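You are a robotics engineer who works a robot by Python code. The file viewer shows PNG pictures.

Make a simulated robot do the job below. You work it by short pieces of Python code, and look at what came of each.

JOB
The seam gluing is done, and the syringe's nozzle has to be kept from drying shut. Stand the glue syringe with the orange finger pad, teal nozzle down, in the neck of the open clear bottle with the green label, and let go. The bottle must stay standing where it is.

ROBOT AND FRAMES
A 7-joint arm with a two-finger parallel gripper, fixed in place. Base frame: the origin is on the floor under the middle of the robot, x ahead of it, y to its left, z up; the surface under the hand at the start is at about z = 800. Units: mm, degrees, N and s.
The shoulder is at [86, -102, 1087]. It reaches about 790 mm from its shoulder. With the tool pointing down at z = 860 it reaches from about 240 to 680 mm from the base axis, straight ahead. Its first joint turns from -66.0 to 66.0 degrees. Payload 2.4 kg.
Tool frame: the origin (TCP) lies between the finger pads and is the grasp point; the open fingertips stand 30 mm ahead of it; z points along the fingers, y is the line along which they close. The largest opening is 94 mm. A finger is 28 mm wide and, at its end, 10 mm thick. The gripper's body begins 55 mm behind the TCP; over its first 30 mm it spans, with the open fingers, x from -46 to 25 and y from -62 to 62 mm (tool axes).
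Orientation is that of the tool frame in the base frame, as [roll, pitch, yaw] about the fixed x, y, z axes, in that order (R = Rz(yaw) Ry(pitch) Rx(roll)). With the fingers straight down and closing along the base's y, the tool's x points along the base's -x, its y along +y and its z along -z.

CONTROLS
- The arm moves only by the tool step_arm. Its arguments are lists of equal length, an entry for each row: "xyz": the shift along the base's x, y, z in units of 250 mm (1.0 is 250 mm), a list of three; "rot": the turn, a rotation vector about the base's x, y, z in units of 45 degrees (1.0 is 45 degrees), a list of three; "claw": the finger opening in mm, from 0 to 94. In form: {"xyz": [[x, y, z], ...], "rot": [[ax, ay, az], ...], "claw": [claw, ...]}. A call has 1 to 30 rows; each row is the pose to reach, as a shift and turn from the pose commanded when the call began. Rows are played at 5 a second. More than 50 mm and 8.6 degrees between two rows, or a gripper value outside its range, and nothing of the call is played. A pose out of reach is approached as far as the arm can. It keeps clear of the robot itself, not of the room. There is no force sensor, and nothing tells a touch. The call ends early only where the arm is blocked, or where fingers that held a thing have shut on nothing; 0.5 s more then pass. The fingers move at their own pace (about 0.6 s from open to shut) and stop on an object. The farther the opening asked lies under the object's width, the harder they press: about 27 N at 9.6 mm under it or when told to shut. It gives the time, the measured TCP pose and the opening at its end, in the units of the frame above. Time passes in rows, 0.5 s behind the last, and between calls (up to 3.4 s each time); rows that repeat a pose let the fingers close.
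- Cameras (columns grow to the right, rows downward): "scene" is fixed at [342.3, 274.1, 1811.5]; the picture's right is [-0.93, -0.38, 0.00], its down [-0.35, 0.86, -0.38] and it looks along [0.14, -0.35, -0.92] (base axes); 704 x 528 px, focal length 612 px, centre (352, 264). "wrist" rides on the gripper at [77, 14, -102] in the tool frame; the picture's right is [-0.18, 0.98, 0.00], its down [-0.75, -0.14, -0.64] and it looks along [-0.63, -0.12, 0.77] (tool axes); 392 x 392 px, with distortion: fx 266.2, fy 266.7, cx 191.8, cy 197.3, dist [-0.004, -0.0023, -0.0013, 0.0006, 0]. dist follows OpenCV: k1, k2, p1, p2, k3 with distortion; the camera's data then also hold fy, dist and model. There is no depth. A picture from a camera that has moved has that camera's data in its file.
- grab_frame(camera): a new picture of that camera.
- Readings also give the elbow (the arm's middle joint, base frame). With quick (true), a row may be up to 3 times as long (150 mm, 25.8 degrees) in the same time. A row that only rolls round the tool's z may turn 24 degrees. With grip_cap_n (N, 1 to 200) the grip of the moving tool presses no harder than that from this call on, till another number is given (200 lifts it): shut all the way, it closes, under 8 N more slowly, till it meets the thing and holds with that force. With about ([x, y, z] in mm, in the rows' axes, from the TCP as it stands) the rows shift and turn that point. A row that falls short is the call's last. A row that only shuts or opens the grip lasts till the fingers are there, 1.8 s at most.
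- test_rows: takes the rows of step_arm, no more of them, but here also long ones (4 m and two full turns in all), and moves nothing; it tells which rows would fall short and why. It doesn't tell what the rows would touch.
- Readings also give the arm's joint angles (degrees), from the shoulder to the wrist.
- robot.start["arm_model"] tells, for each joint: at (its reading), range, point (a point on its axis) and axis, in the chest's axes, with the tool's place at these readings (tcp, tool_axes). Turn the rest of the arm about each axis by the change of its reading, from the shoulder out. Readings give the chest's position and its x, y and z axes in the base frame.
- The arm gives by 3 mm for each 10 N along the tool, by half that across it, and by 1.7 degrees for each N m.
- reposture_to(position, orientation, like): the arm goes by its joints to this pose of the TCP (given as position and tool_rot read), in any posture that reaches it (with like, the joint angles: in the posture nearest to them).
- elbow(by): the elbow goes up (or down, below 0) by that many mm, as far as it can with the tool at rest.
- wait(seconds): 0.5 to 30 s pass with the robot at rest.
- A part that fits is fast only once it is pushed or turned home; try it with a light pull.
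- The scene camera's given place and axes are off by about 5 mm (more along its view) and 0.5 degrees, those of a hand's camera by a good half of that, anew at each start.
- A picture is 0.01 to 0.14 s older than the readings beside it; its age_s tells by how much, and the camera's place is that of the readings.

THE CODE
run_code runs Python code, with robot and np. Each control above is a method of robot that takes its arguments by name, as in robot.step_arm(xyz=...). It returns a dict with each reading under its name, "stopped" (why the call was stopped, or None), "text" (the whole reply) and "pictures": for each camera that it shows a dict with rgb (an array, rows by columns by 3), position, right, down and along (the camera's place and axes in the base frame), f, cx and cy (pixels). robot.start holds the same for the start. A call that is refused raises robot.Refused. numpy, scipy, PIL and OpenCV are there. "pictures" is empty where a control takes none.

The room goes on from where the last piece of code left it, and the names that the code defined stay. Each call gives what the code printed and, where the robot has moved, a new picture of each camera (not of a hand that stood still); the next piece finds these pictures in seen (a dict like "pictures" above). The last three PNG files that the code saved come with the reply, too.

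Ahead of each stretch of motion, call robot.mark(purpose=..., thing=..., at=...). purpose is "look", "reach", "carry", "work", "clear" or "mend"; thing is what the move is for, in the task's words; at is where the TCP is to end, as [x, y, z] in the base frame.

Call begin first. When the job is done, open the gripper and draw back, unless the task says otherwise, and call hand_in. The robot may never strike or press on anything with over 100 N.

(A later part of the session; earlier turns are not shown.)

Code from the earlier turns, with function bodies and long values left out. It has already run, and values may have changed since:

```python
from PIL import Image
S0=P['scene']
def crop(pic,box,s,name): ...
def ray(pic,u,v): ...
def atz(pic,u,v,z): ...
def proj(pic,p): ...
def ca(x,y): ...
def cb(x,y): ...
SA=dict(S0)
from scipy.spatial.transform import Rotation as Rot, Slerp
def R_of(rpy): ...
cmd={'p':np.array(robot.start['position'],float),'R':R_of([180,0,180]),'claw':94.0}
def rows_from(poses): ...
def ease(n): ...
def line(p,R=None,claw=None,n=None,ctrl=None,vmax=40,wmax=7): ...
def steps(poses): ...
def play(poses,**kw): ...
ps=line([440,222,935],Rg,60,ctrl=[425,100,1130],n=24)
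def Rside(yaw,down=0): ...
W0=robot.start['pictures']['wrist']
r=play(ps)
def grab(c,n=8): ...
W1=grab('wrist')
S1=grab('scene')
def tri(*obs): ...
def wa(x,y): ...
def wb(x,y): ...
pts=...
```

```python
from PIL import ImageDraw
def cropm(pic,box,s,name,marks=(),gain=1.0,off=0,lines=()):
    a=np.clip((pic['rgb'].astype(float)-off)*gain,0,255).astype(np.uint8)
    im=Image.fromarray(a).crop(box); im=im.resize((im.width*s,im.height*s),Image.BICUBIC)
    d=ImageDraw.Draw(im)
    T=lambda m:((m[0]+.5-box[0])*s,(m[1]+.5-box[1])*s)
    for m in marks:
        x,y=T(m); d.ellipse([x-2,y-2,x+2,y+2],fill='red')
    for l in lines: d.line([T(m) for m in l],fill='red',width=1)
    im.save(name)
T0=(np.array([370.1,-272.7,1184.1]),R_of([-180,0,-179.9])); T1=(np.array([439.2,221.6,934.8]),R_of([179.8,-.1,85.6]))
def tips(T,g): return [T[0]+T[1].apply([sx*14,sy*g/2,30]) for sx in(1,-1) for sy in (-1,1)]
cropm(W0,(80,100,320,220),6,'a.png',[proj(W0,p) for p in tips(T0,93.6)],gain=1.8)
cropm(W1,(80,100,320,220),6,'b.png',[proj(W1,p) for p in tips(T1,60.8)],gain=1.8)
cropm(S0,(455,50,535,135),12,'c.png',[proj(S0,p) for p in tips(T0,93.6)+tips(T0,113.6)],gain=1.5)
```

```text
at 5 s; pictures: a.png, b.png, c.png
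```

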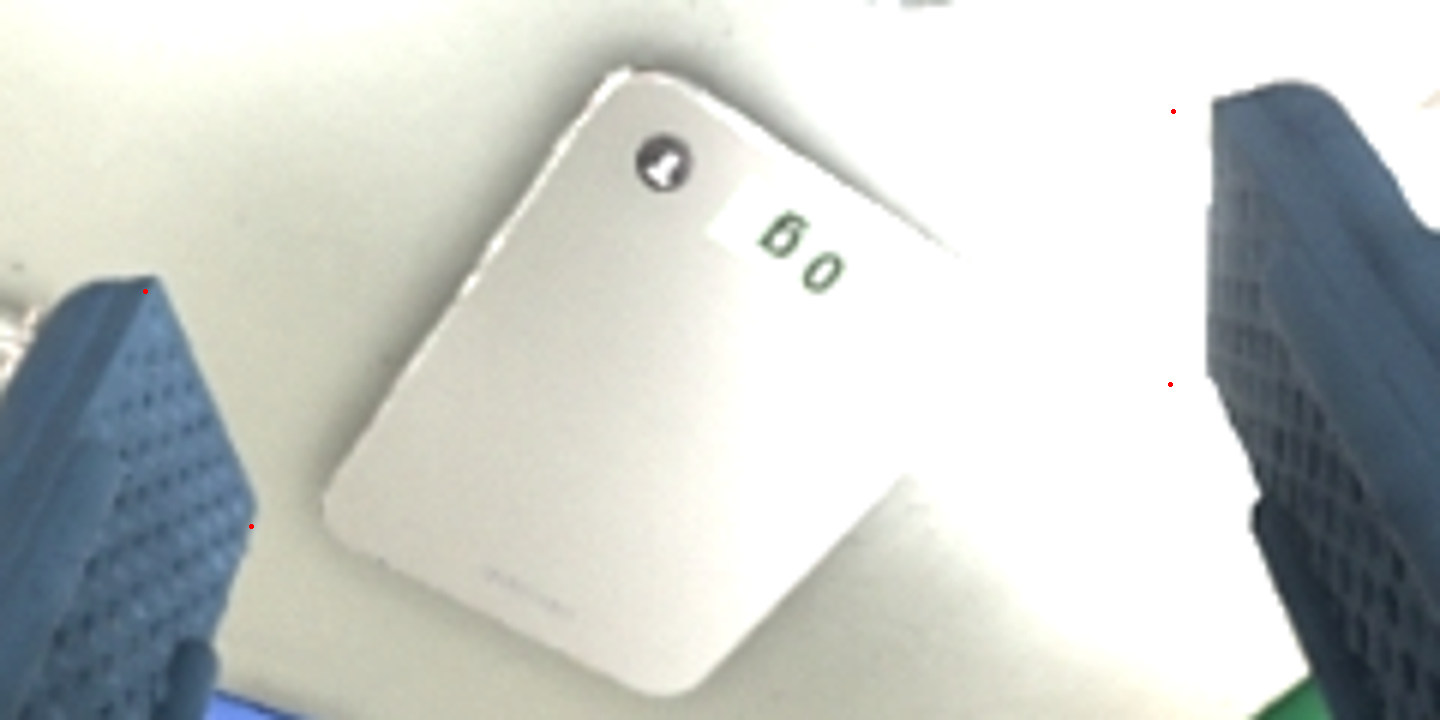

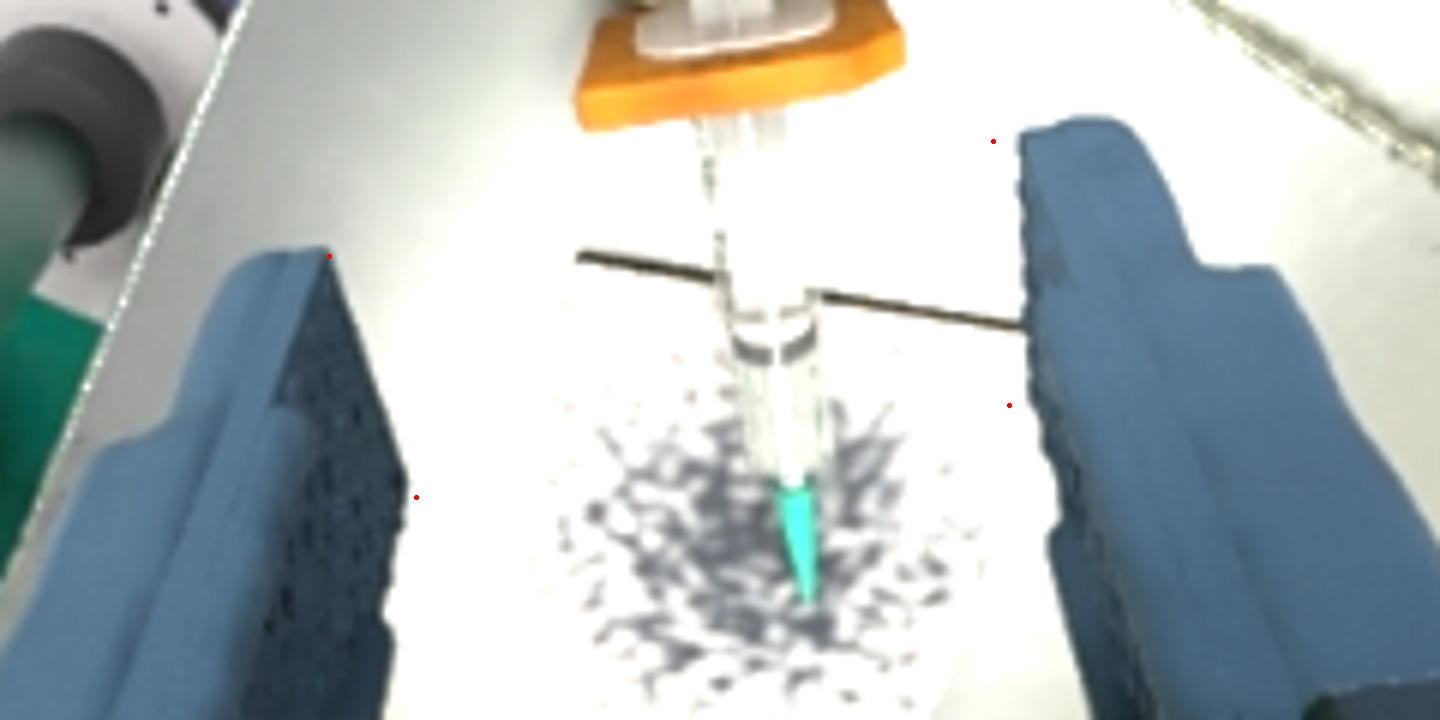

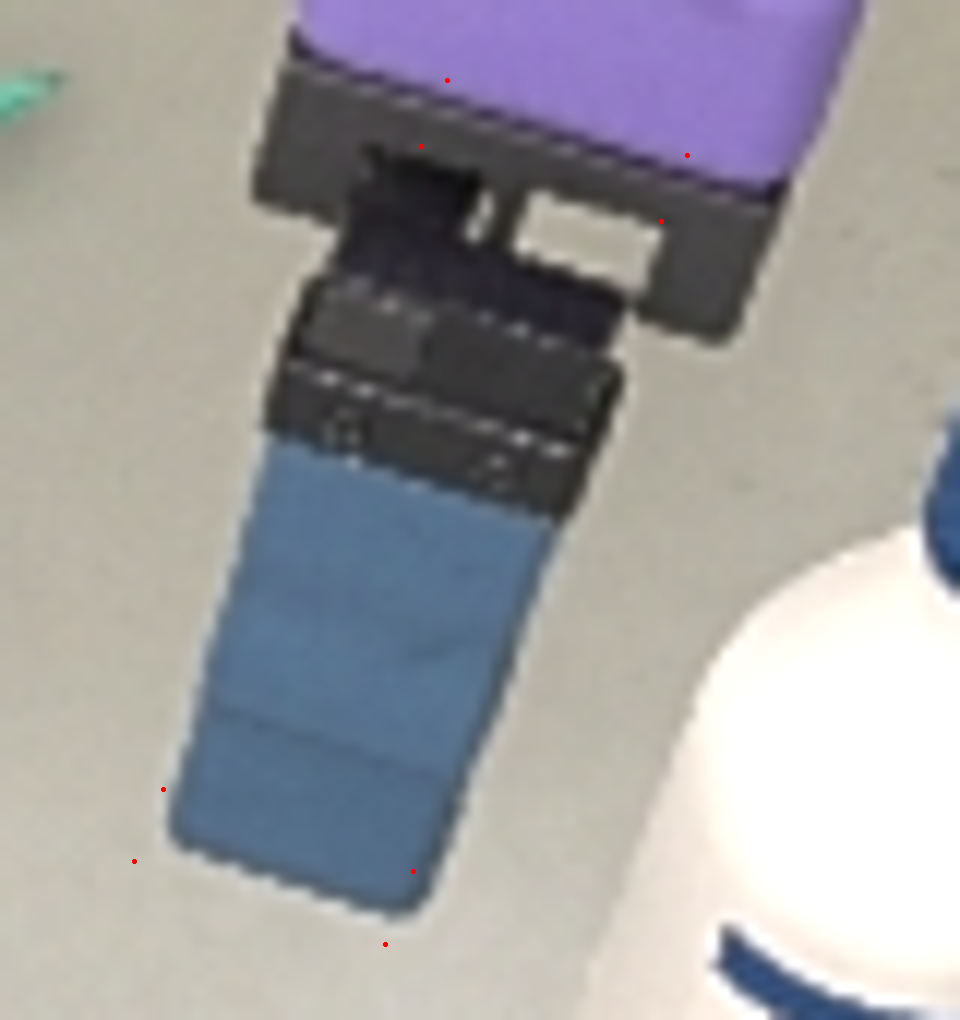

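```python
from scipy.optimize import least_squares
def corr(pic,x):
    M=np.c_[pic['right'],pic['down'],pic['along']]
    M2=M@Rot.from_rotvec(x[3:6],degrees=True).as_matrix()
    q=dict(pic); q['position']=pic['position']+M@x[:3]; q['right'],q['down'],q['along']=M2.T; return q
w3=lambda x,y:(x/3-.5,y/3-.5)
s4=lambda x,y:(270+x/4-.5,20+y/4-.5)
w6=lambda x,y:(80+x/6-.5,100+y/6-.5)
s12=lambda x,y:(455+x/12-.5,50+y/12-.5)
pics={'S':S0,'W0':W0,'W1':W1}
OBS={ # name: (obs, height over table or None, sigma)
'tare':([('W0',w3(571,381)),('S',s4(469,603))],None),
'sp1':([('W0',w3(93,398)),('S',s4(762,146))],(5,4)),
'sp2':([('W0',w3(78,439)),('S',s4(725,95))],(5,4)),
'blue':([('W0',w3(426,676)),('S',s4(134,181))],(3,2)),
'd1':([('W0',w3(613,390)),('S',s4(430,645))],None),
'd2':([('W0',w3(594,415)),('S',s4(414,603))],None),
'd3':([('W0',w3(669,462)),('S',s4(296,645))],None),
'd4':([('W0',w3(688,436)),('S',s4(311,688))],None),
'l1':([('W0',w3(660,172)),('S',s4(633,811))],None),
'l2':([('W0',w3(726,175)),('S',s4(560,803))],None),
'seam':([('W1',w3(467,50)),('S',ca(303,1072))],(0,.7)),
'seam2':([('W1',w3(1075,455)),('S',(253,367.7))],(0,.7)),
}
for n,(a,b) in pts.items(): OBS[n]=([('S',a),('W1',b)],{'screw':(1,1.5),'c1':(2,1),'c2':(2,1),'c3':(2,1)}.get(n))
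KN=[]
for key,T,g,uv in (('W0',T0,93.6,[(157,277),(1213,101),(258,510),(1207,372)]),('W1',T1,60.8,[(329,248),(1020,134),(409,482),None])):
    for (sx,sy),u in zip([(1,-1),(1,1),(-1,-1),(-1,1)],uv):
        if u: KN.append((key,T,sx,sy,g,w6(*u)))
def solve():
    names=list(OBS); wk=[k for k in pics if k!='S']
    x0=np.r_[np.zeros(12),800,0,0,np.zeros(6*len(wk)),np.concatenate([tri(*[(pics[k],u) for k,u in OBS[n][0]])[0] for n in names])]
    o=15+6*len(wk)
    def cams(x):
        C={'S':corr(S0,x[:6])}
        for i,k in enumerate(wk): C[k]=corr(pics[k],x[6:12]+x[15+6*i:21+6*i])
        return C
    def f(x):
        C=cams(x); r=[x[:6]/[4,4,7,.4,.4,.4],x[6:12]/[2.2,2.2,4,.25,.25,.25],[(x[12]-800)/4,x[13]/1.0,x[14]/.7]]
        for i in range(len(wk)): r.append(x[15+6*i:21+6*i]/[.4,.4,.4,.1,.1,.1])
        for i,n in enumerate(names):
            p=x[o+3*i:o+3*i+3]
            for k,u in OBS[n][0]: r.append((proj(C[k],p)-u)/(.4 if k=='S' else .5))
            if OBS[n][1]: r.append([(p[2]-x[12]-OBS[n][1][0])/OBS[n][1][1]])
        for k,T,sx,sy,g,u in KN: r.append((proj(C[k],T[0]+T[1].apply([sx*(14+x[14]),sy*(g+x[13])/2,30]))-u)/1.0)
        r.append((proj(C['S'],T0[0]+T0[1].apply([0,55,29]))-s12(292,883))/[.7,1.5])
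        return np.concatenate(r)
    s=least_squares(f,x0,loss='soft_l1'); sd=np.sqrt(np.diag(np.linalg.inv(s.jac.T@s.jac)))
    with np.printoptions(precision=2): print('cost',s.cost,len(s.fun)-len(x0),'\n',s.x[:15],'\n',sd[:15])
    PT={n:s.x[o+3*i:o+3*i+3] for i,n in enumerate(names)}
    for i,n in enumerate(names): print(n,PT[n],sd[o+3*i:o+3*i+3])
    return s.x,cams(s.x),PT
X,C,PT=solve()
for z in (800,950,960,970,980): print(z,atz(C['S'],*cb(475,610),z),atz(C['S'],*cb(343,245),z))
```

```text
cost 55.20148380084724 47 
 [ -0.63  -2.46   9.75  -0.11  -0.07   0.33  -0.95   0.81   2.03  -0.01
  -0.11  -0.37 800.31   1.29  -0.47] 
 [2.9  3.7  3.01 0.19 0.18 0.14 0.7  0.61 1.86 0.18 0.19 0.2  2.17 1.05
 0.3 ]
tare [ 509.7 -306.2  813. ] [1.4 1.9 2.9]
sp1 [ 466.7 -613.7  810.6] [2.3 5.2 5.5]
sp2 [ 495.1 -644.8  804.1] [2.3 4.5 4.1]
blue [ 757.6 -480.6  803.4] [2.4 2.7 2.7]
d1 [ 519.7 -280.6  810.3] [1.5 1.9 3.3]
d2 [ 533.3 -295.4  815.8] [1.4 1.9 2.9]
d3 [ 574.7 -252.   819.7] [1.4 1.8 2.8]
d4 [ 561.4 -237.3  812.7] [1.4 1.7 2.8]
l1 [ 403.5 -237.   804.3] [1.1 1.6 2.8]
l2 [ 431.3 -208.5  843.7] [1.5 1.5 3. ]
seam [424.8 281.5 800.3] [0.8 1.  2.3]
seam2 [584.6 122.3 800. ] [0.9 1.2 2.2]
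tip [433.2 107.4 814.7] [0.7 1.4 2.5]
hub [436.2 135.  815.4] [0.7 1.4 2.5]
stop [439.  164.5 816.7] [0.7 1.4 2.6]
thumb [449.  258.2 815.1] [0.7 1.2 4.7]
white [447.6 244.1 816.4] [0.7 1.2 4. ]
screw [409.  241.1 800.2] [0.9 1.1 2.8]
c1 [410.1 179.1 802.5] [0.8 1.2 2.3]
c2 [364.5  80.5 802.3] [0.9 1.5 2.2]
c3 [440.6  45.1 803.6] [0.8 1.5 2.7]
padTL [422.2 214.6 830.2] [0.7 1.3 2.9]
800 [663.  -81.9 800. ] [ 722.9 -146.   800. ]
950 [615.5 -29.5 950. ] [666.4 -84.  950. ]
960 [612.3 -26.  960. ] [662.7 -79.9 960. ]
970 [609.2 -22.5 970. ] [658.9 -75.7 970. ]
980 [606. -19. 980.] [655.1 -71.6 980. ]
at 5 s; pictures: none, as the robot has not moved
```

```python
OBS['l2']=([('W0',w3(685,232)),('S',s4(560,803))],None)
X,C,PT=solve()
ax=PT['thumb']-PT['tip']; ax[2]=0; ax/=np.linalg.norm(ax); lat=np.array([ax[1],-ax[0],0]); print('yaw',np.degrees(np.arctan2(ax[1],ax[0])))
O=PT['tip'].copy(); O[2]=0
loc=lambda p:np.array([(p-O)@lat,(p-O)@ax,p[2]])
for n in ('tip','hub','stop','white','thumb','padTL'): print(n,loc(PT[n]))
for n,u,z in (('bl',(303,833),800.3),('br',(757,763),800.3),('lumpL',(300,735),806),('lumpR',(716,680),806),('lumpF',(380,808),806),('lumpF2',(650,765),806),('wL',(228,480),816),('wR',(738,470),816),('wF',(480,580),822),('bL',(455,1020),815.5),('bR',(640,1010),815.5)):
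    print(n,loc(atz(C['W1'],*wa(*u),z)))
s_back=np.mean([loc(atz(C['W1'],*wa(*u),800.3))[1] for u in ((303,833),(757,763))])
def ons(pic,uv,s):
    o,d=ray(pic,*uv); return o+d*(s-(o-O)@ax)/(d@ax)
for u in ((303,833),(262,955),(712,893),(808,850),(757,763)): print(u,loc(ons(C['W1'],wa(*u),s_back)))
for u in ((272,1022),(725,955),(816,908)): print(u,loc(ons(C['W1'],wa(*u),s_back-5.5)))
cropm(S1,(190,400,360,528),7,'a.png',[proj(C['S'],C['W1']['position'])],gain=1.2)
cropm(S0,(460,0,630,130),7,'b.png',[proj(C['S'],C['W0']['position'])],gain=1.6)
cropm(SA,(130,420,300,528),7,'c.png')
for u in ((232,480),(240,505),(246,527)): print(u,[atz(C['S'],*u,z) for z in (820,850,880)])
```

```text
cost 13.51219646039263 47 
 [ -0.78  -2.96   9.19  -0.14  -0.07   0.31  -0.97   0.85   1.61  -0.01
  -0.1   -0.41 800.52   1.51  -0.42] 
 [2.91 3.82 2.96 0.2  0.18 0.14 0.7  0.61 1.88 0.18 0.19 0.2  2.18 1.07
 0.3 ]
tare [ 509.9 -306.3  813. ] [1.4 1.9 3. ]
sp1 [ 467.1 -614.1  810.3] [2.3 5.1 5.3]
sp2 [ 495.5 -645.   804. ] [2.3 4.5 4.1]
blue [ 757.8 -480.5  803.6] [2.4 2.6 2.7]
d1 [ 519.9 -280.6  810.5] [1.5 1.8 3.3]
d2 [ 533.5 -295.4  815.9] [1.4 1.9 2.9]
d3 [ 574.9 -251.9  819.8] [1.4 1.7 2.8]
d4 [ 561.6 -237.3  812.8] [1.4 1.7 2.8]
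l1 [ 403.6 -237.   804.4] [1.1 1.6 2.8]
l2 [ 435.5 -226.8  807.9] [1.1 1.6 2.7]
seam [424.8 281.7 800.5] [0.8 1.  2.3]
seam2 [584.7 122.5 800.3] [0.9 1.2 2.3]
tip [433.3 107.5 815. ] [0.7 1.4 2.5]
hub [436.2 135.1 815.6] [0.7 1.4 2.5]
stop [439.  164.7 816.9] [0.7 1.4 2.6]
thumb [449.  258.4 815.2] [0.7 1.2 4.7]
white [447.7 244.3 816.6] [0.7 1.2 4. ]
screw [409.  241.3 800.4] [0.9 1.1 2.8]
c1 [410.1 179.2 802.7] [0.8 1.2 2.3]
c2 [364.5  80.6 802.5] [0.9 1.5 2.2]
c3 [440.7  45.2 803.8] [0.8 1.5 2.7]
padTL [422.2 214.8 830.4] [0.7 1.3 2.9]
yaw 84.036365781081
tip [  0.   0. 815.]
hub [  0.1  27.8 815.6]
stop [ -0.2  57.5 816.9]
white [  0.1 137.6 816.6]
thumb [  0.  151.7 815.2]
padTL [-22.2 105.6 830.4]
bl [-19.9 106.4 800.3]
br [ 20.6 106.4 800.3]
lumpL [-18.  116.7 806. ]
lumpR [ 17.3 115.9 806. ]
lumpF [-12.3 109.6 806. ]
lumpF2 [ 11.1 109.7 806. ]
wL [-19.1 139.6 816. ]
wR [ 19.7 134.4 816. ]
wF [ -0.8 131.2 822. ]
bL [ -8.1  93.7 815.5]
bR [  7.9  92.2 815.5]
(303, 833) [-19.9 106.4 800.3]
(262, 955) [-22.3 106.4 826.5]
(712, 893) [ 14.4 106.4 827.5]
(808, 850) [ 22.7 106.4 821.6]
(757, 763) [ 20.6 106.4 800.3]
(272, 1022) [-22.5 100.9 827.1]
(725, 955) [ 15.1 100.9 827. ]
(816, 908) [ 23.2 100.9 820.3]
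(232, 480) [array([535.5, 293. , 820. ]), array([529.7, 292.2, 850. ]), array([523.9, 291.5, 880. ])]
(240, 505) [array([508.7, 320.3, 820. ]), array([503.8, 318.7, 850. ]), array([498.8, 317.2, 880. ])]
(246, 527) [array([487.2, 344.3, 820. ]), array([482.9, 342. , 850. ]), array([478.6, 339.7, 880. ])]
at 5 s; pictures: a.png, b.png, c.png
```

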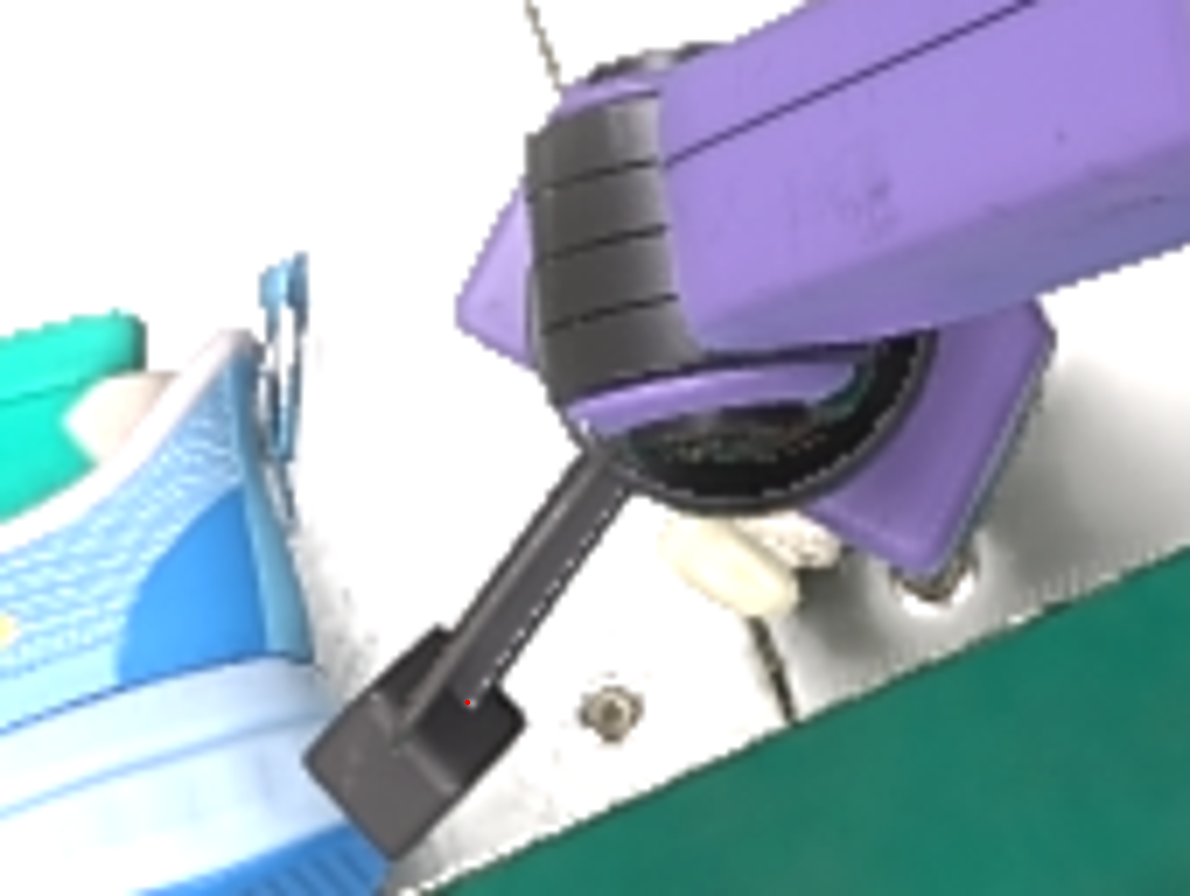

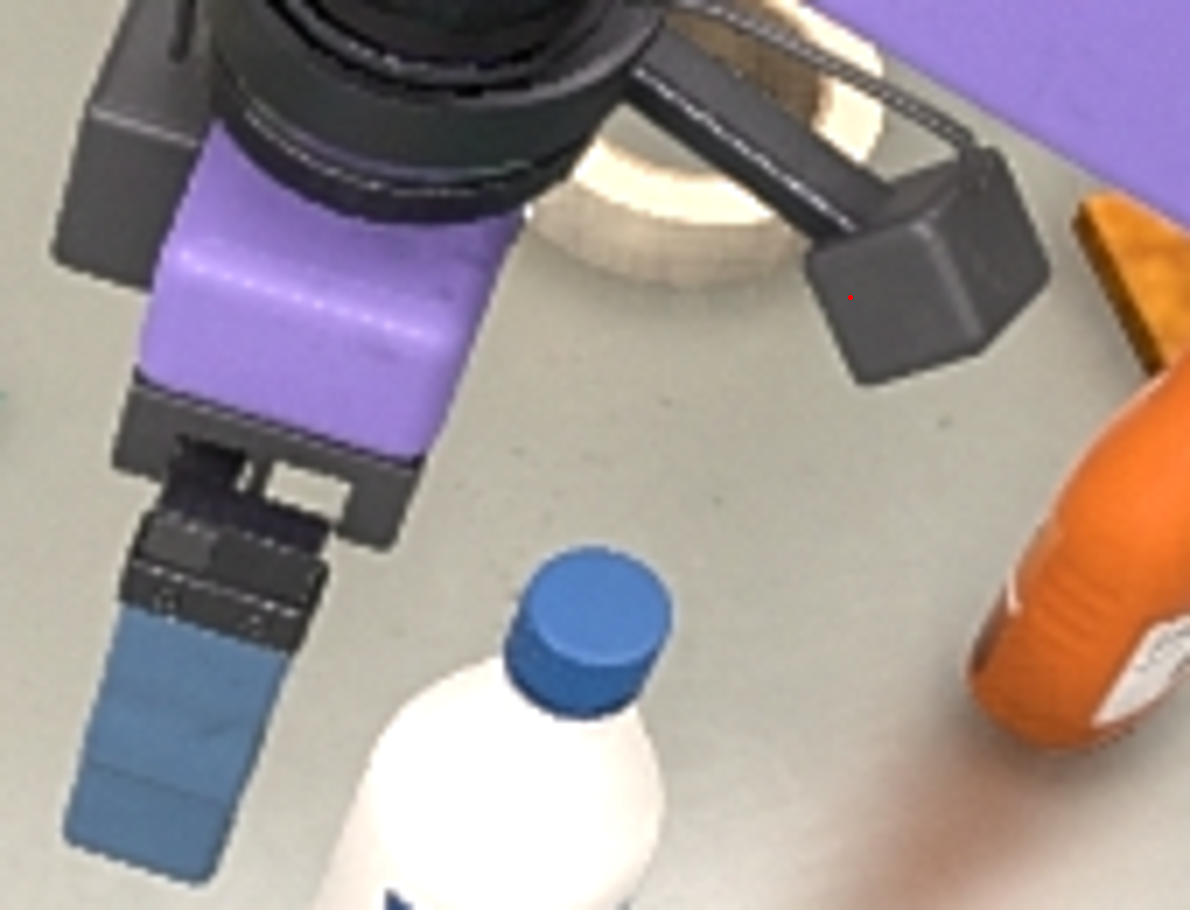

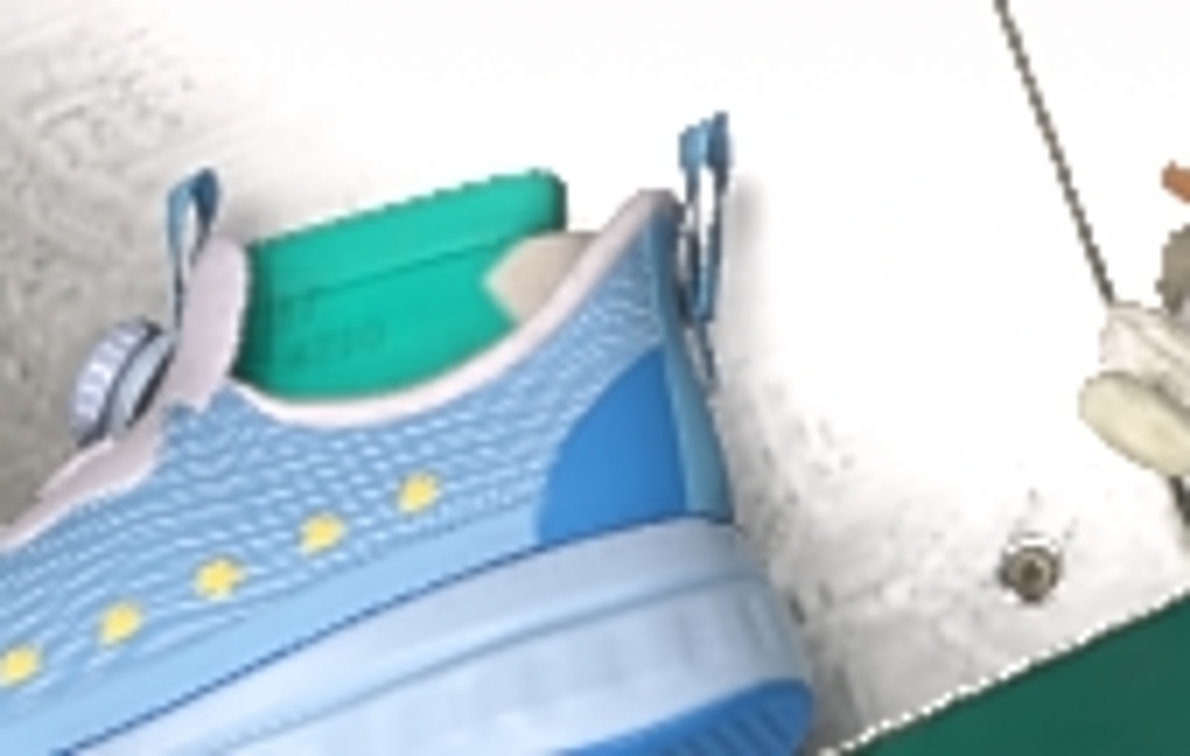

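```python
al=np.radians(10); ez=np.array([0,0,1.])
tz=-np.sin(al)*ax-np.cos(al)*ez; tx=np.cos(al)*ax-np.sin(al)*ez
Rp=Rot.from_matrix(np.c_[tx,np.cross(tz,tx),tz])
padc=O+ax*104.5+lat*0.2+ez*816
G=padc-Rp.apply([2,0,21])
print(G,Rp.as_euler('xyz',degrees=True))
Gc=G+np.array([.5,.3,.1])
ps=line(Gc,Rp,60,ctrl=Gc-tz*45,n=8)
print(steps(ps),robot.test_rows(**rows_from(ps))['text'])
robot.mark(purpose='reach',thing='glue syringe with the orange finger pad',at=G.round(1).tolist())
r2=play(ps)
W2=grab('wrist'); S2=grab('scene')
crop(W2,(70,0,330,260),5,'a.png')
```

```text
[444.5 213.  837. ] [180.  10.  84.]
(8, np.float64(19.15416449531024), np.float64(1.9337519074499905)) every row is in reach
time_s: 7.1
position: [443.9, 214.2, 837.3]
tool_rot: [-179.8, 10.0, 84.3]
finger_gap: 60.8
joint angles: [-19.9, -12.3, 54.0, 103.2, -16.0, 30.0, 142.3]
elbow: [338.0, 178.9, 1269.4]
joints allow a turn about the tool's z of: [30.0, -310.0]
chest position: [0.2, 0.2, 1119.1]
chest axes: [[1.0, 0.0, 0.0], [0.0, 1.0, 0.0], [0.0, 0.0, 1.0]]
stopped None
at 7 s; pictures: scene, wrist, a.png
```

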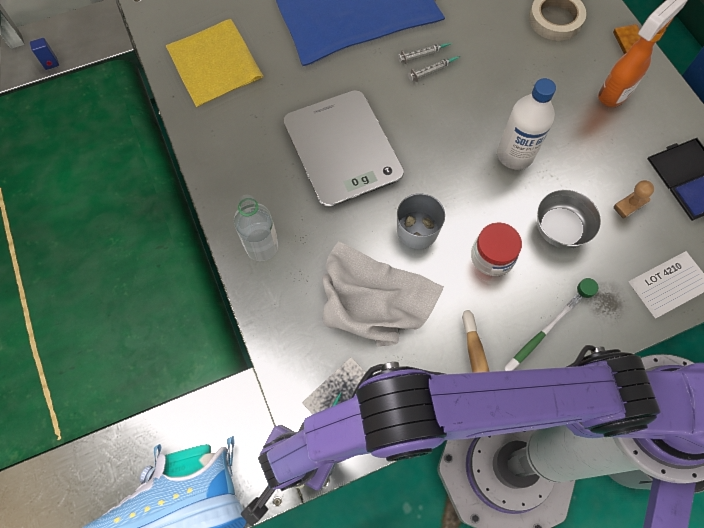

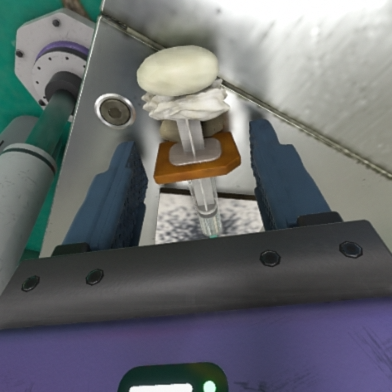

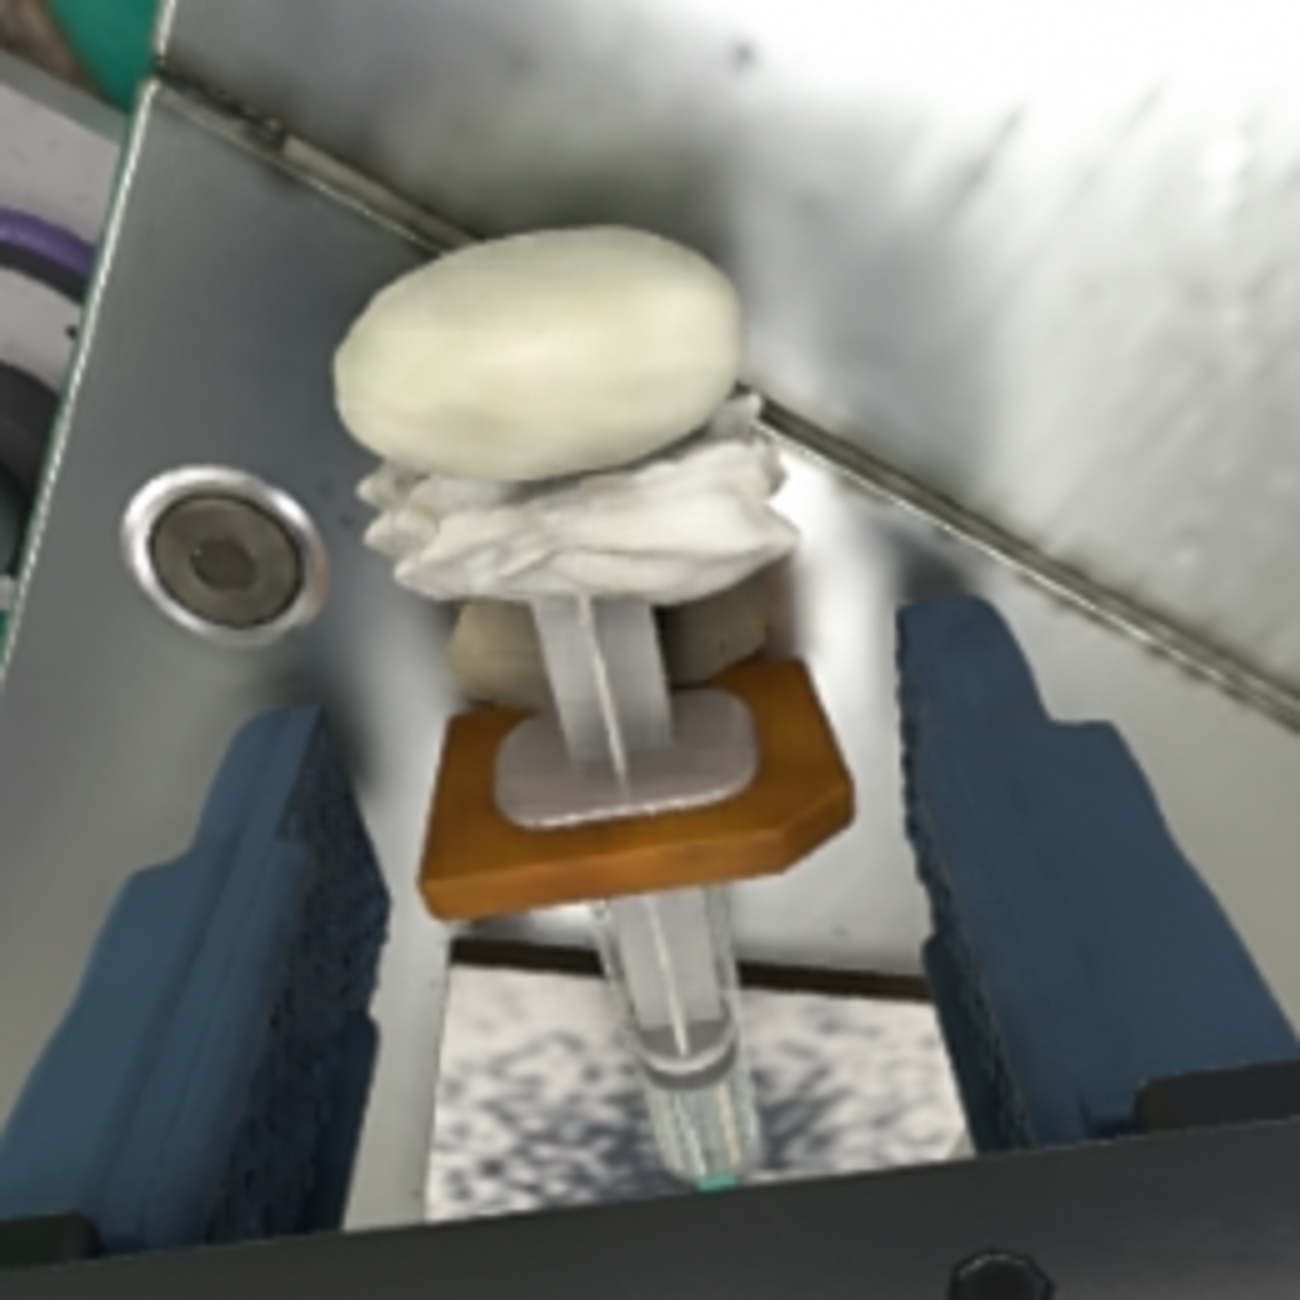

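```python
w5=lambda x,y:(70+x/5-.5,y/5-.5)
pics['W2']=W2
for n,u in dict(screw=(225,563),thumb=(538,352),hub=(717,1178),c1=(452,962),seam=(157,72)).items(): OBS[n][0].append(('W2',w5(*u)))
for n,a,b in (('pBL',(303,833),(450,716)),('pTL',(262,955),(420,882)),('pT',(712,893),(773,826)),('pR',(808,850),(850,778)),('pBR',(757,763),(803,659)),('fTL',(272,1022),(438,921)),('fT',(725,955),(783,871)),('fR',(816,908),(855,820))):
    OBS[n]=([('W1',wa(*a)),('W2',w5(*b))],None)
X,C,PT=solve()
for n in ('tip','hub','stop','white','thumb','pBL','pTL','pT','pR','pBR','fTL','fT','fR'): print(n,loc(PT[n]))
B=atz(C['S'],*cb(475,610),X[12]); print(B)
for yaw in (20,30,40,50):
    t=[(cmd['p']+[0,0,80],Rp,40),(np.array([560,60,1080.]),Slerp([0,1],Rot.concatenate([Rp,Rside(yaw,10)]))(0.6),40),(np.array([B[0],B[1],1110.])-Rside(yaw,10).apply([2,0,21]),Rside(yaw,10),40),(np.array([B[0],B[1],975.])-Rside(yaw,10).apply([2,0,21]),Rside(yaw,10),40),(np.array([B[0],B[1],975.])-Rside(yaw,10).apply([2,0,140]),Rside(yaw,10),40)]
    print(yaw,robot.test_rows(**rows_from(t))['text'])
```

```text
cost 16.77317385174983 65 
 [ -0.68  -2.91   9.69  -0.14  -0.08   0.35  -1.19   0.89   1.49   0.01
  -0.09  -0.36 800.64   1.56  -0.43] 
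 [2.88 3.8  2.87 0.19 0.17 0.13 0.56 0.58 1.69 0.16 0.18 0.18 1.64 1.
 0.29]
tare [ 509.8 -306.   813.1] [1.4 1.7 2.8]
sp1 [ 466.8 -613.6  810.3] [2.3 4.7 5.1]
sp2 [ 495.2 -644.5  804. ] [2.2 4.1 3.9]
blue [ 757.5 -480.2  803.8] [2.3 2.4 2.3]
d1 [ 519.8 -280.3  810.6] [1.5 1.7 3.2]
d2 [ 533.4 -295.1  816. ] [1.4 1.7 2.8]
d3 [ 574.7 -251.6  820. ] [1.4 1.6 2.6]
d4 [ 561.5 -237.   813. ] [1.4 1.5 2.6]
l1 [ 403.5 -236.7  804.4] [1.1 1.5 2.8]
l2 [ 435.5 -226.5  808. ] [1.1 1.4 2.6]
seam [425.2 281.8 800.3] [0.7 1.  1.8]
seam2 [584.9 122.4 800.4] [0.8 1.1 1.7]
tip [433.4 107.6 815.3] [0.7 1.3 2.1]
hub [436.5 135.5 816.8] [0.6 1.2 1.7]
stop [439.2 164.7 817.2] [0.6 1.3 2.3]
thumb [449.2 258.2 813.8] [0.5 1.  2. ]
white [447.8 244.3 816.9] [0.6 1.2 3.5]
screw [409.3 241.2 800.2] [0.7 1.1 1.8]
c1 [410.4 179.3 803.3] [0.6 1.1 1.7]
c2 [364.7  80.7 802.7] [0.8 1.3 1.8]
c3 [440.8  45.3 804. ] [0.7 1.4 2.4]
padTL [422.4 214.8 830.7] [0.6 1.2 2.6]
pBL [424.1 215.1 799.2] [0.7 1.3 2.1]
pTL [422.2 215.4 825.9] [0.6 1.2 1.7]
pT [458.7 210.4 824.1] [0.5 1.2 1.8]
pR [467.1 209.9 819.1] [0.5 1.2 1.8]
pBR [464.9 210.6 798.8] [0.5 1.3 2.1]
fTL [421.7 209.5 826.1] [0.6 1.2 1.7]
fT [458.7 205.9 826.3] [0.5 1.2 1.7]
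fR [466.8 205.7 821. ] [0.5 1.2 1.8]
tip [  0.1   0.1 815.3]
hub [  0.4  28.2 816.8]
stop [ -0.1  57.6 817.2]
white [  0.3 137.6 816.9]
thumb [  0.2 151.6 813.8]
pBL [-20.3 106.1 799.2]
pTL [-22.2 106.2 825.9]
pT [ 14.6 105.  824.1]
pR [ 23.1 105.4 819.1]
pBR [ 20.7 105.8 798.8]
fTL [-22.1 100.3 826.1]
fT [ 15.  100.6 826.3]
fR [ 23.2 101.1 821. ]
[663.1 -81.6 800.6]
20 every row is in reach
30 every row is in reach
40 every row is in reach
50 every row is in reach
at 7 s; pictures: scene, wrist
```

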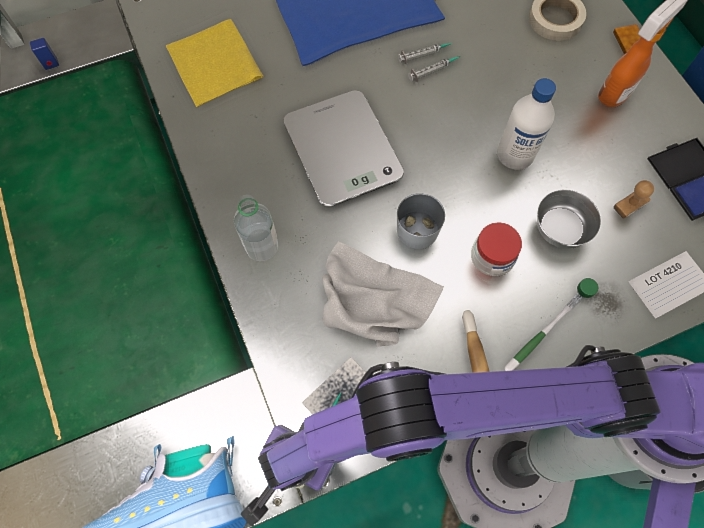

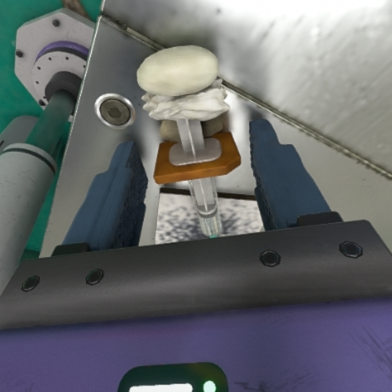

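```python
robot.mark(purpose='reach',thing='glue syringe with the orange finger pad',at=G.round(1).tolist())
r3=play([(cmd['p'],cmd['R'],0.0)],grip_cap_n=20)
W3=grab('wrist')
crop(W3,(70,0,330,260),5,'a.png')
```

```text
time_s: 8.8
position: [443.8, 214.2, 837.5]
tool_rot: [-179.8, 10.1, 84.3]
finger_gap: 45.2
joint angles: [-19.9, -12.3, 54.0, 103.2, -16.0, 30.0, 142.3]
elbow: [338.0, 178.9, 1269.4]
joints allow a turn about the tool's z of: [30.0, -310.0]
chest position: [0.2, 0.2, 1119.1]
chest axes: [[1.0, 0.0, 0.0], [0.0, 1.0, 0.0], [0.0, 0.0, 1.0]]
stopped None
at 9 s; pictures: scene, wrist, a.png
```

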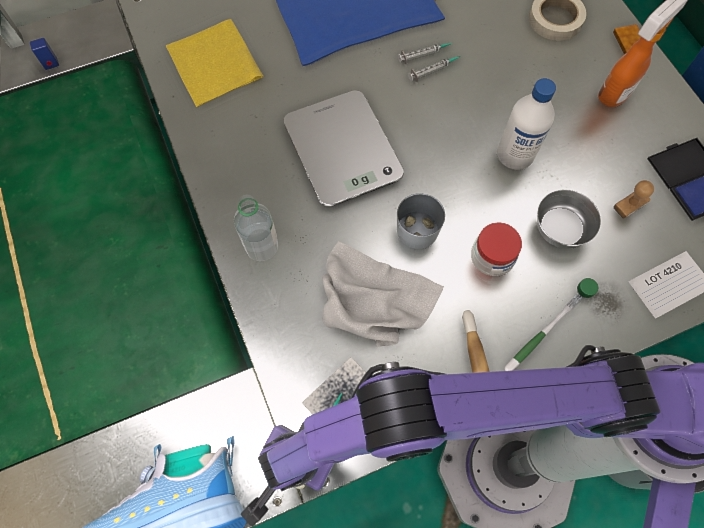

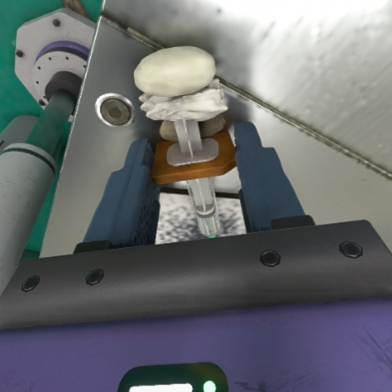

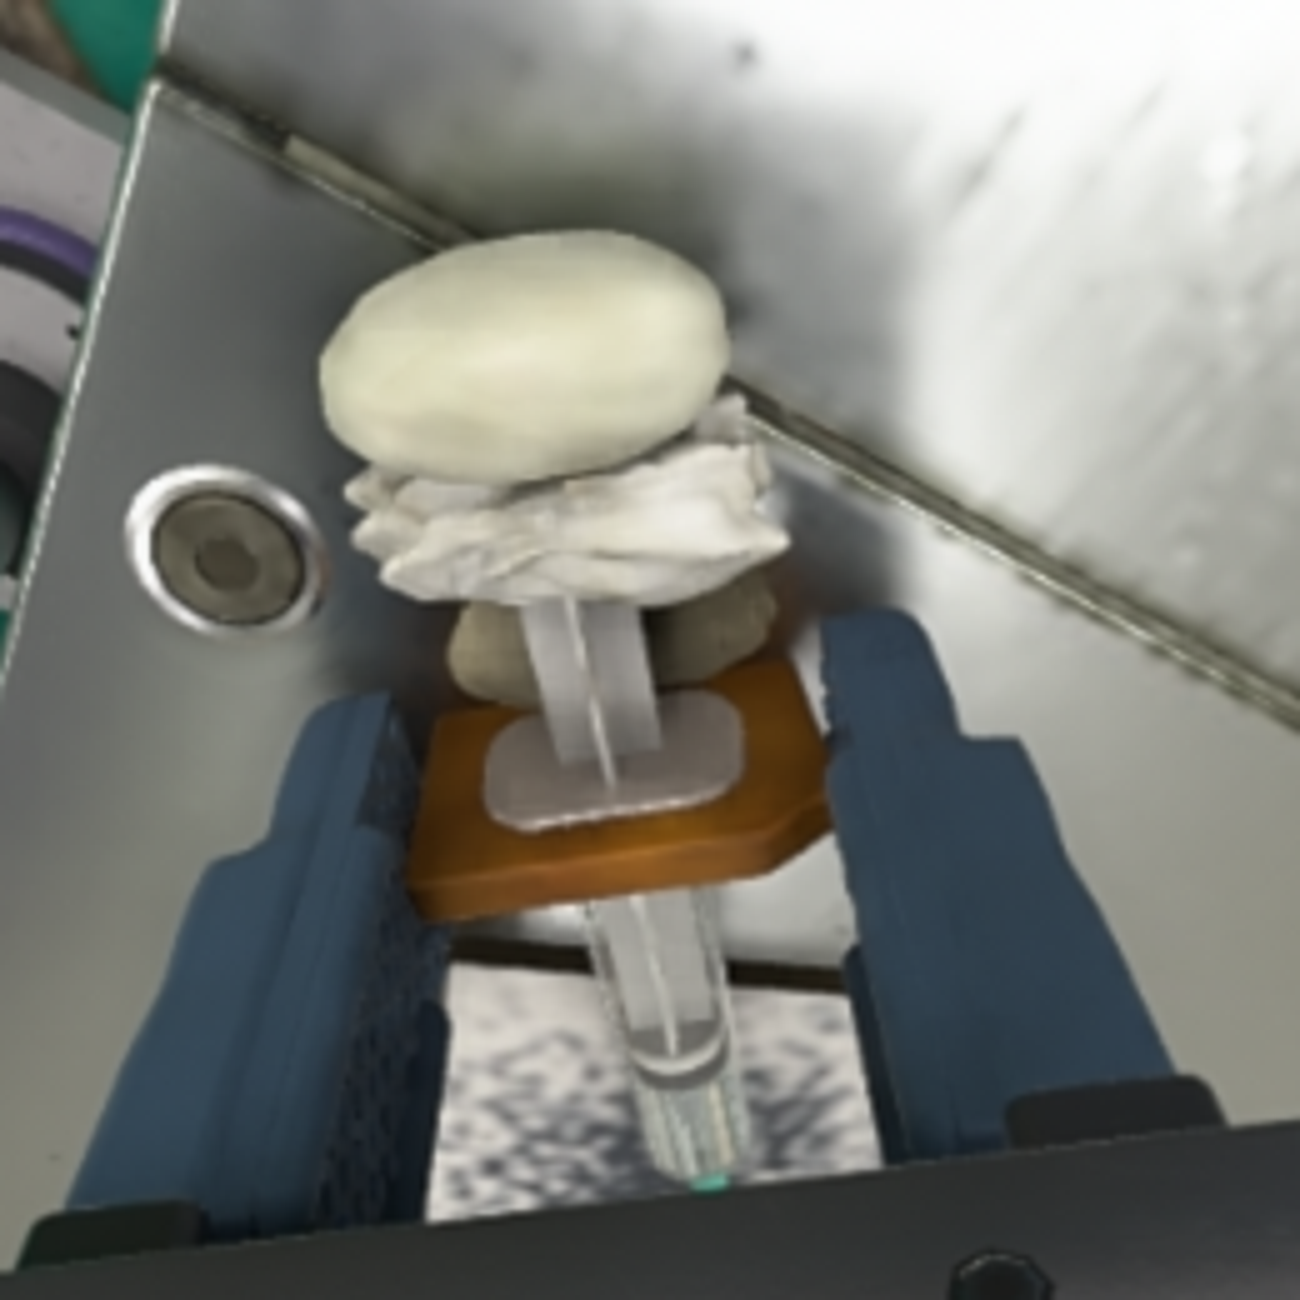

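```python
robot.mark(purpose='carry',thing='glue syringe with the orange finger pad',at=(G+[0,0,50]).round(1).tolist())
r4=play(line(cmd['p']+[0,0,50],n=5))
W4=grab('wrist'); S4=grab('scene')
crop(W4,(70,0,330,260),5,'a.png')
```

```text
time_s: 10.2
position: [443.1, 214.3, 886.8]
tool_rot: [-179.8, 10.0, 84.3]
finger_gap: 45.2
joint angles: [-19.9, -12.3, 45.5, 105.5, -13.5, 36.0, 139.4]
elbow: [315.9, 163.9, 1306.5]
joints allow a turn about the tool's z of: [30.0, -310.0]
chest position: [0.2, 0.2, 1119.1]
chest axes: [[1.0, 0.0, 0.0], [0.0, 1.0, 0.0], [0.0, 0.0, 1.0]]
stopped None
at 10 s; pictures: scene, wrist, a.png
```

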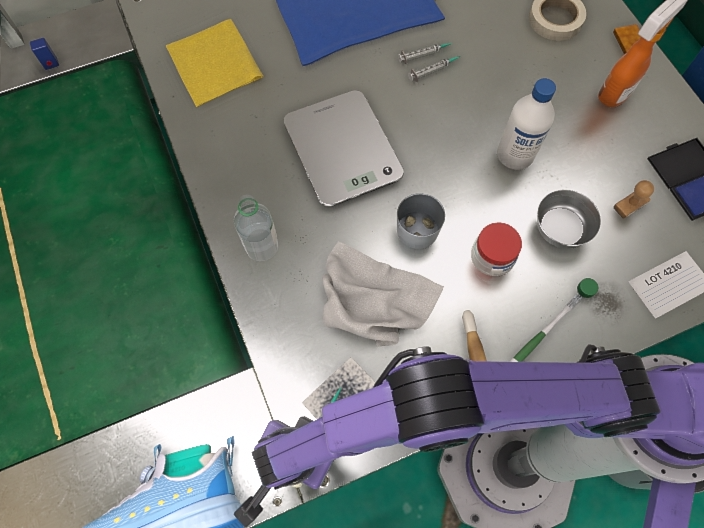

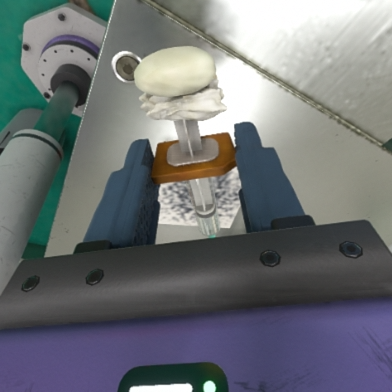

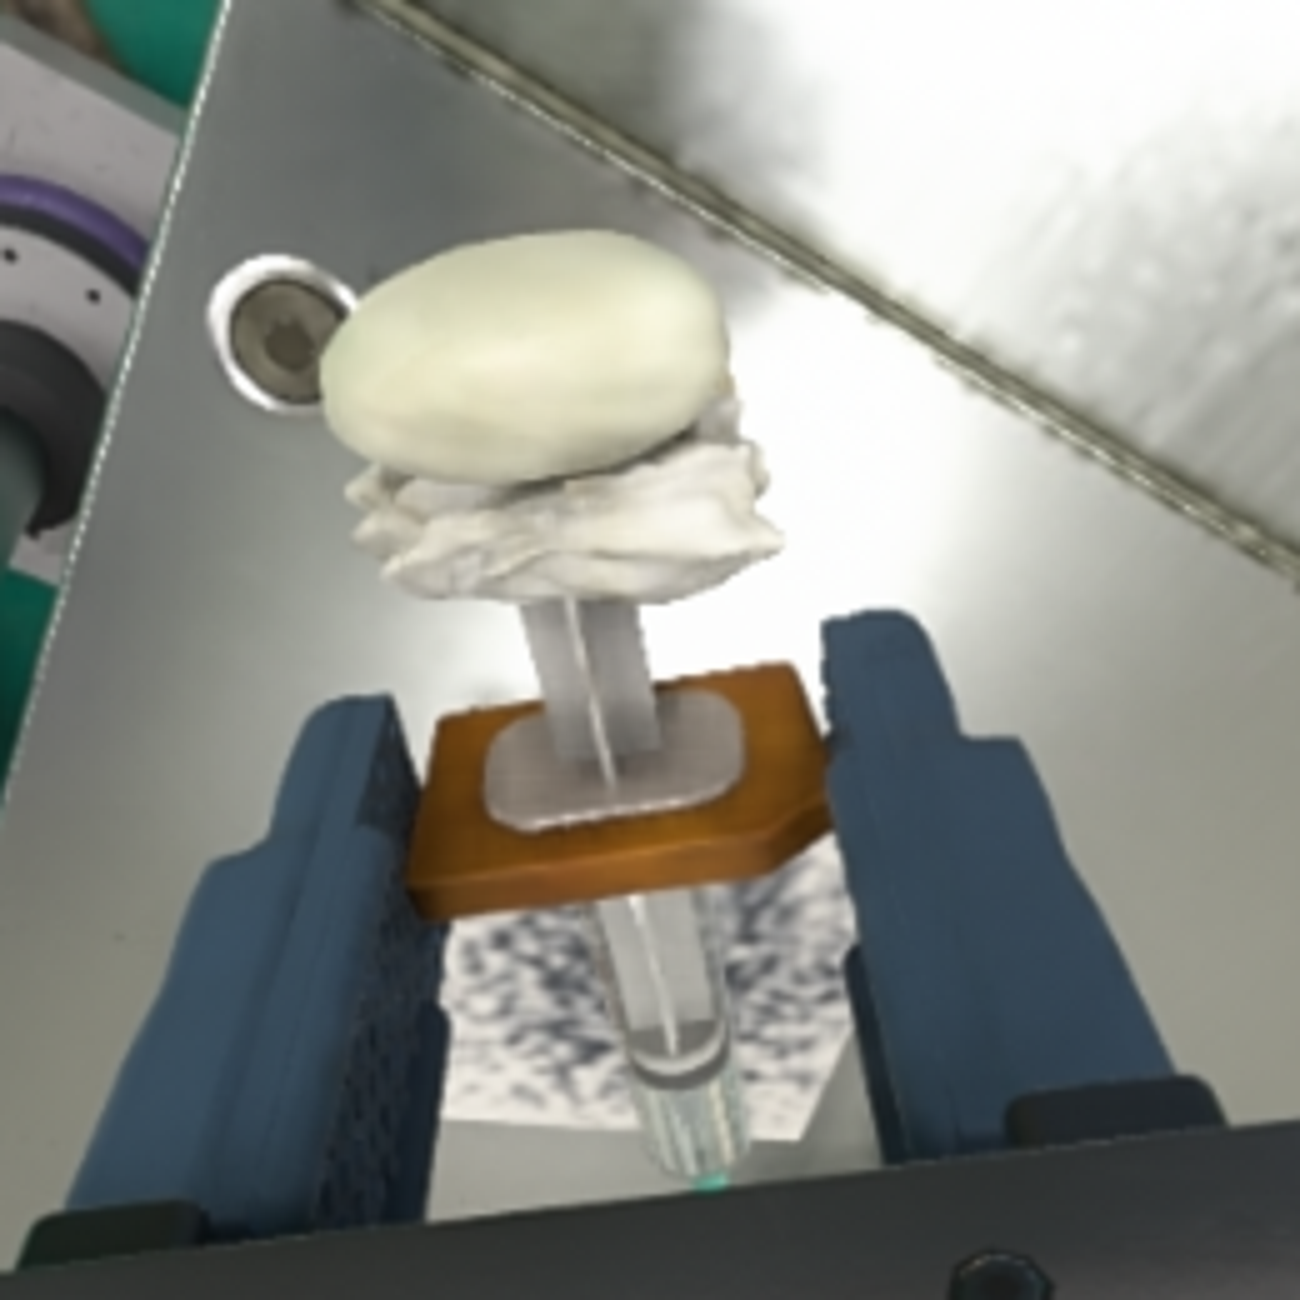

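```python
def TT(r): return np.array(r['position'],float),R_of(r['tool_rot'])
T2=TT(r2); T3=TT(r3); T4=TT(r4)
pics['W4']=W4
OBS['screw'][0].append(('W4',w5(287,340))); OBS['c3'][0].append(('W4',w5(802,1141)))
import io,contextlib
with contextlib.redirect_stdout(io.StringIO()): X,C,PT=solve()
print(X[:15])
totool=lambda T,p:T[1].inv().apply(p-T[0])
for n in ('tip','hub','stop','thumb','fTL','fR'): print(n,loc(PT[n]),totool(T2,PT[n]))
# after closing
c3=corr(W3,X[6:12]); c2=corr(W2,X[6:12])
for n,a,b in (('hub',(717,1178),(709,1180)),('thumb',(538,352),(524,355))):
    print(n,totool(T3,atz(c3,*w5(*b),PT[n][2])),totool(T2,atz(c2,*w5(*a),PT[n][2])))
B=atz(C['S'],*cb(475,610),X[12])
def plan_carry(yaw,n=24):
    Rf=Rside(yaw,10.5); h=np.array([np.cos(np.radians(yaw)),np.sin(np.radians(yaw)),0])
    pf=np.array([B[0],B[1],1105])-60*h-Rf.apply([0,0,23])
    return line(pf,Rf,0,ctrl=[480,110,1110],n=n)
for yaw in (25,35,45):
    ps=plan_carry(yaw); print(yaw,steps(ps),robot.test_rows(**rows_from(ps))['text'])
ps=plan_carry(35)
for p,R,c in ps[::2]: print(p,'tip',p+R.apply([-101,0,40]),'wrist',p+R.apply([0,0,-198]),'cam',p+R.apply([90,14,-110]))
```

```text
[ -0.5  -3.    9.9  -0.1  -0.1   0.3  -1.2   0.9   1.9   0.   -0.1  -0.4
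 800.3   1.3  -0.5]
tip [  0.1  -0.  814.9] [-101.8    0.3   40.7]
hub [  0.4  28.  816.4] [-74.4   0.6  34.3]
stop [ -0.1  57.4 816.8] [-45.5   0.3  28.8]
thumb [  0.2 151.4 813.5] [47.6  0.9 15.8]
fTL [-22.1 100.2 825.7] [ -4.9 -21.6  12.7]
fR [ 23.2 101.  820.6] [-3.4 23.7 17.5]
hub [-75.8  -0.4  34.9] [-75.3   0.9  34.5]
thumb [47.3 -0.2 15.9] [47.3  1.1 15.8]
25 (24, np.float64(27.626469261982535), np.float64(6.765115112717689)) every row is in reach
35 (24, np.float64(28.498207520353436), np.float64(6.493445716416776)) every row is in reach
45 (24, np.float64(29.349541138571503), np.float64(6.262798074580754)) every row is in reach
[445.3 212.5 889. ] tip [434.  106.8 866.5] wrist [ 448.3  245.5 1084.2] cam [470.4 317.5 982.4]
[447.8 205.3 903.8] tip [434.8 101.1 876. ] wrist [ 446.   229.2 1100.3] cam [ 472.5  305.3 1002.6]
[453.1 190.5 930.8] tip [437.4  89.9 893.1] wrist [ 441.5  196.9 1128.4] cam [ 476.5  280.1 1039.5]
[461.8 167.7 965.8] tip [443.4  73.8 914.3] wrist [ 435.1  150.2 1161.2] cam [ 481.6  241.3 1086.5]
[ 474.3  136.6 1003.4] tip [454.6  53.5 936.3] wrist [ 427.6   92.  1190.6] cam [ 487.3  189.2 1135.5]
[ 490.6   97.8 1038.6] tip [472.2  29.3 956.4] wrist [ 420.7   26.8 1209.7] cam [ 493.1  126.  1178.6]
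[ 510.3   53.2 1067.6] tip [496.    2.1 972.8] wrist [ 416.1  -39.5 1215.1] cam [ 499.1   56.1 1210. ]
[ 531.9    5.6 1088.4] tip [524.2 -27.2 985.1] wrist [ 415.5 -101.4 1207.6] cam [ 505.4  -14.4 1227.3]
[ 553.4  -40.7 1100.9] tip [553.6 -56.7 993.5] wrist [ 419.  -154.6 1191.4] cam [ 512.3  -79.3 1232.2]
[ 572.5  -81.1 1107. ] tip [580.2 -83.6 998.6] wrist [ 425.1 -196.2 1172.2] cam [ 519.1 -132.9 1228.9]
[ 586.8 -111.  1108.9] tip [ 600.4 -104.3 1001.4] wrist [ 431.5 -224.6 1155.8] cam [ 524.7 -171.  1222.7]
[ 594.5 -127.  1109.2] tip [ 611.2 -115.6 1002.5] wrist [ 435.5 -238.9 1146.5] cam [ 527.9 -190.7 1218.3]
at 10 s; pictures: scene, wrist
```

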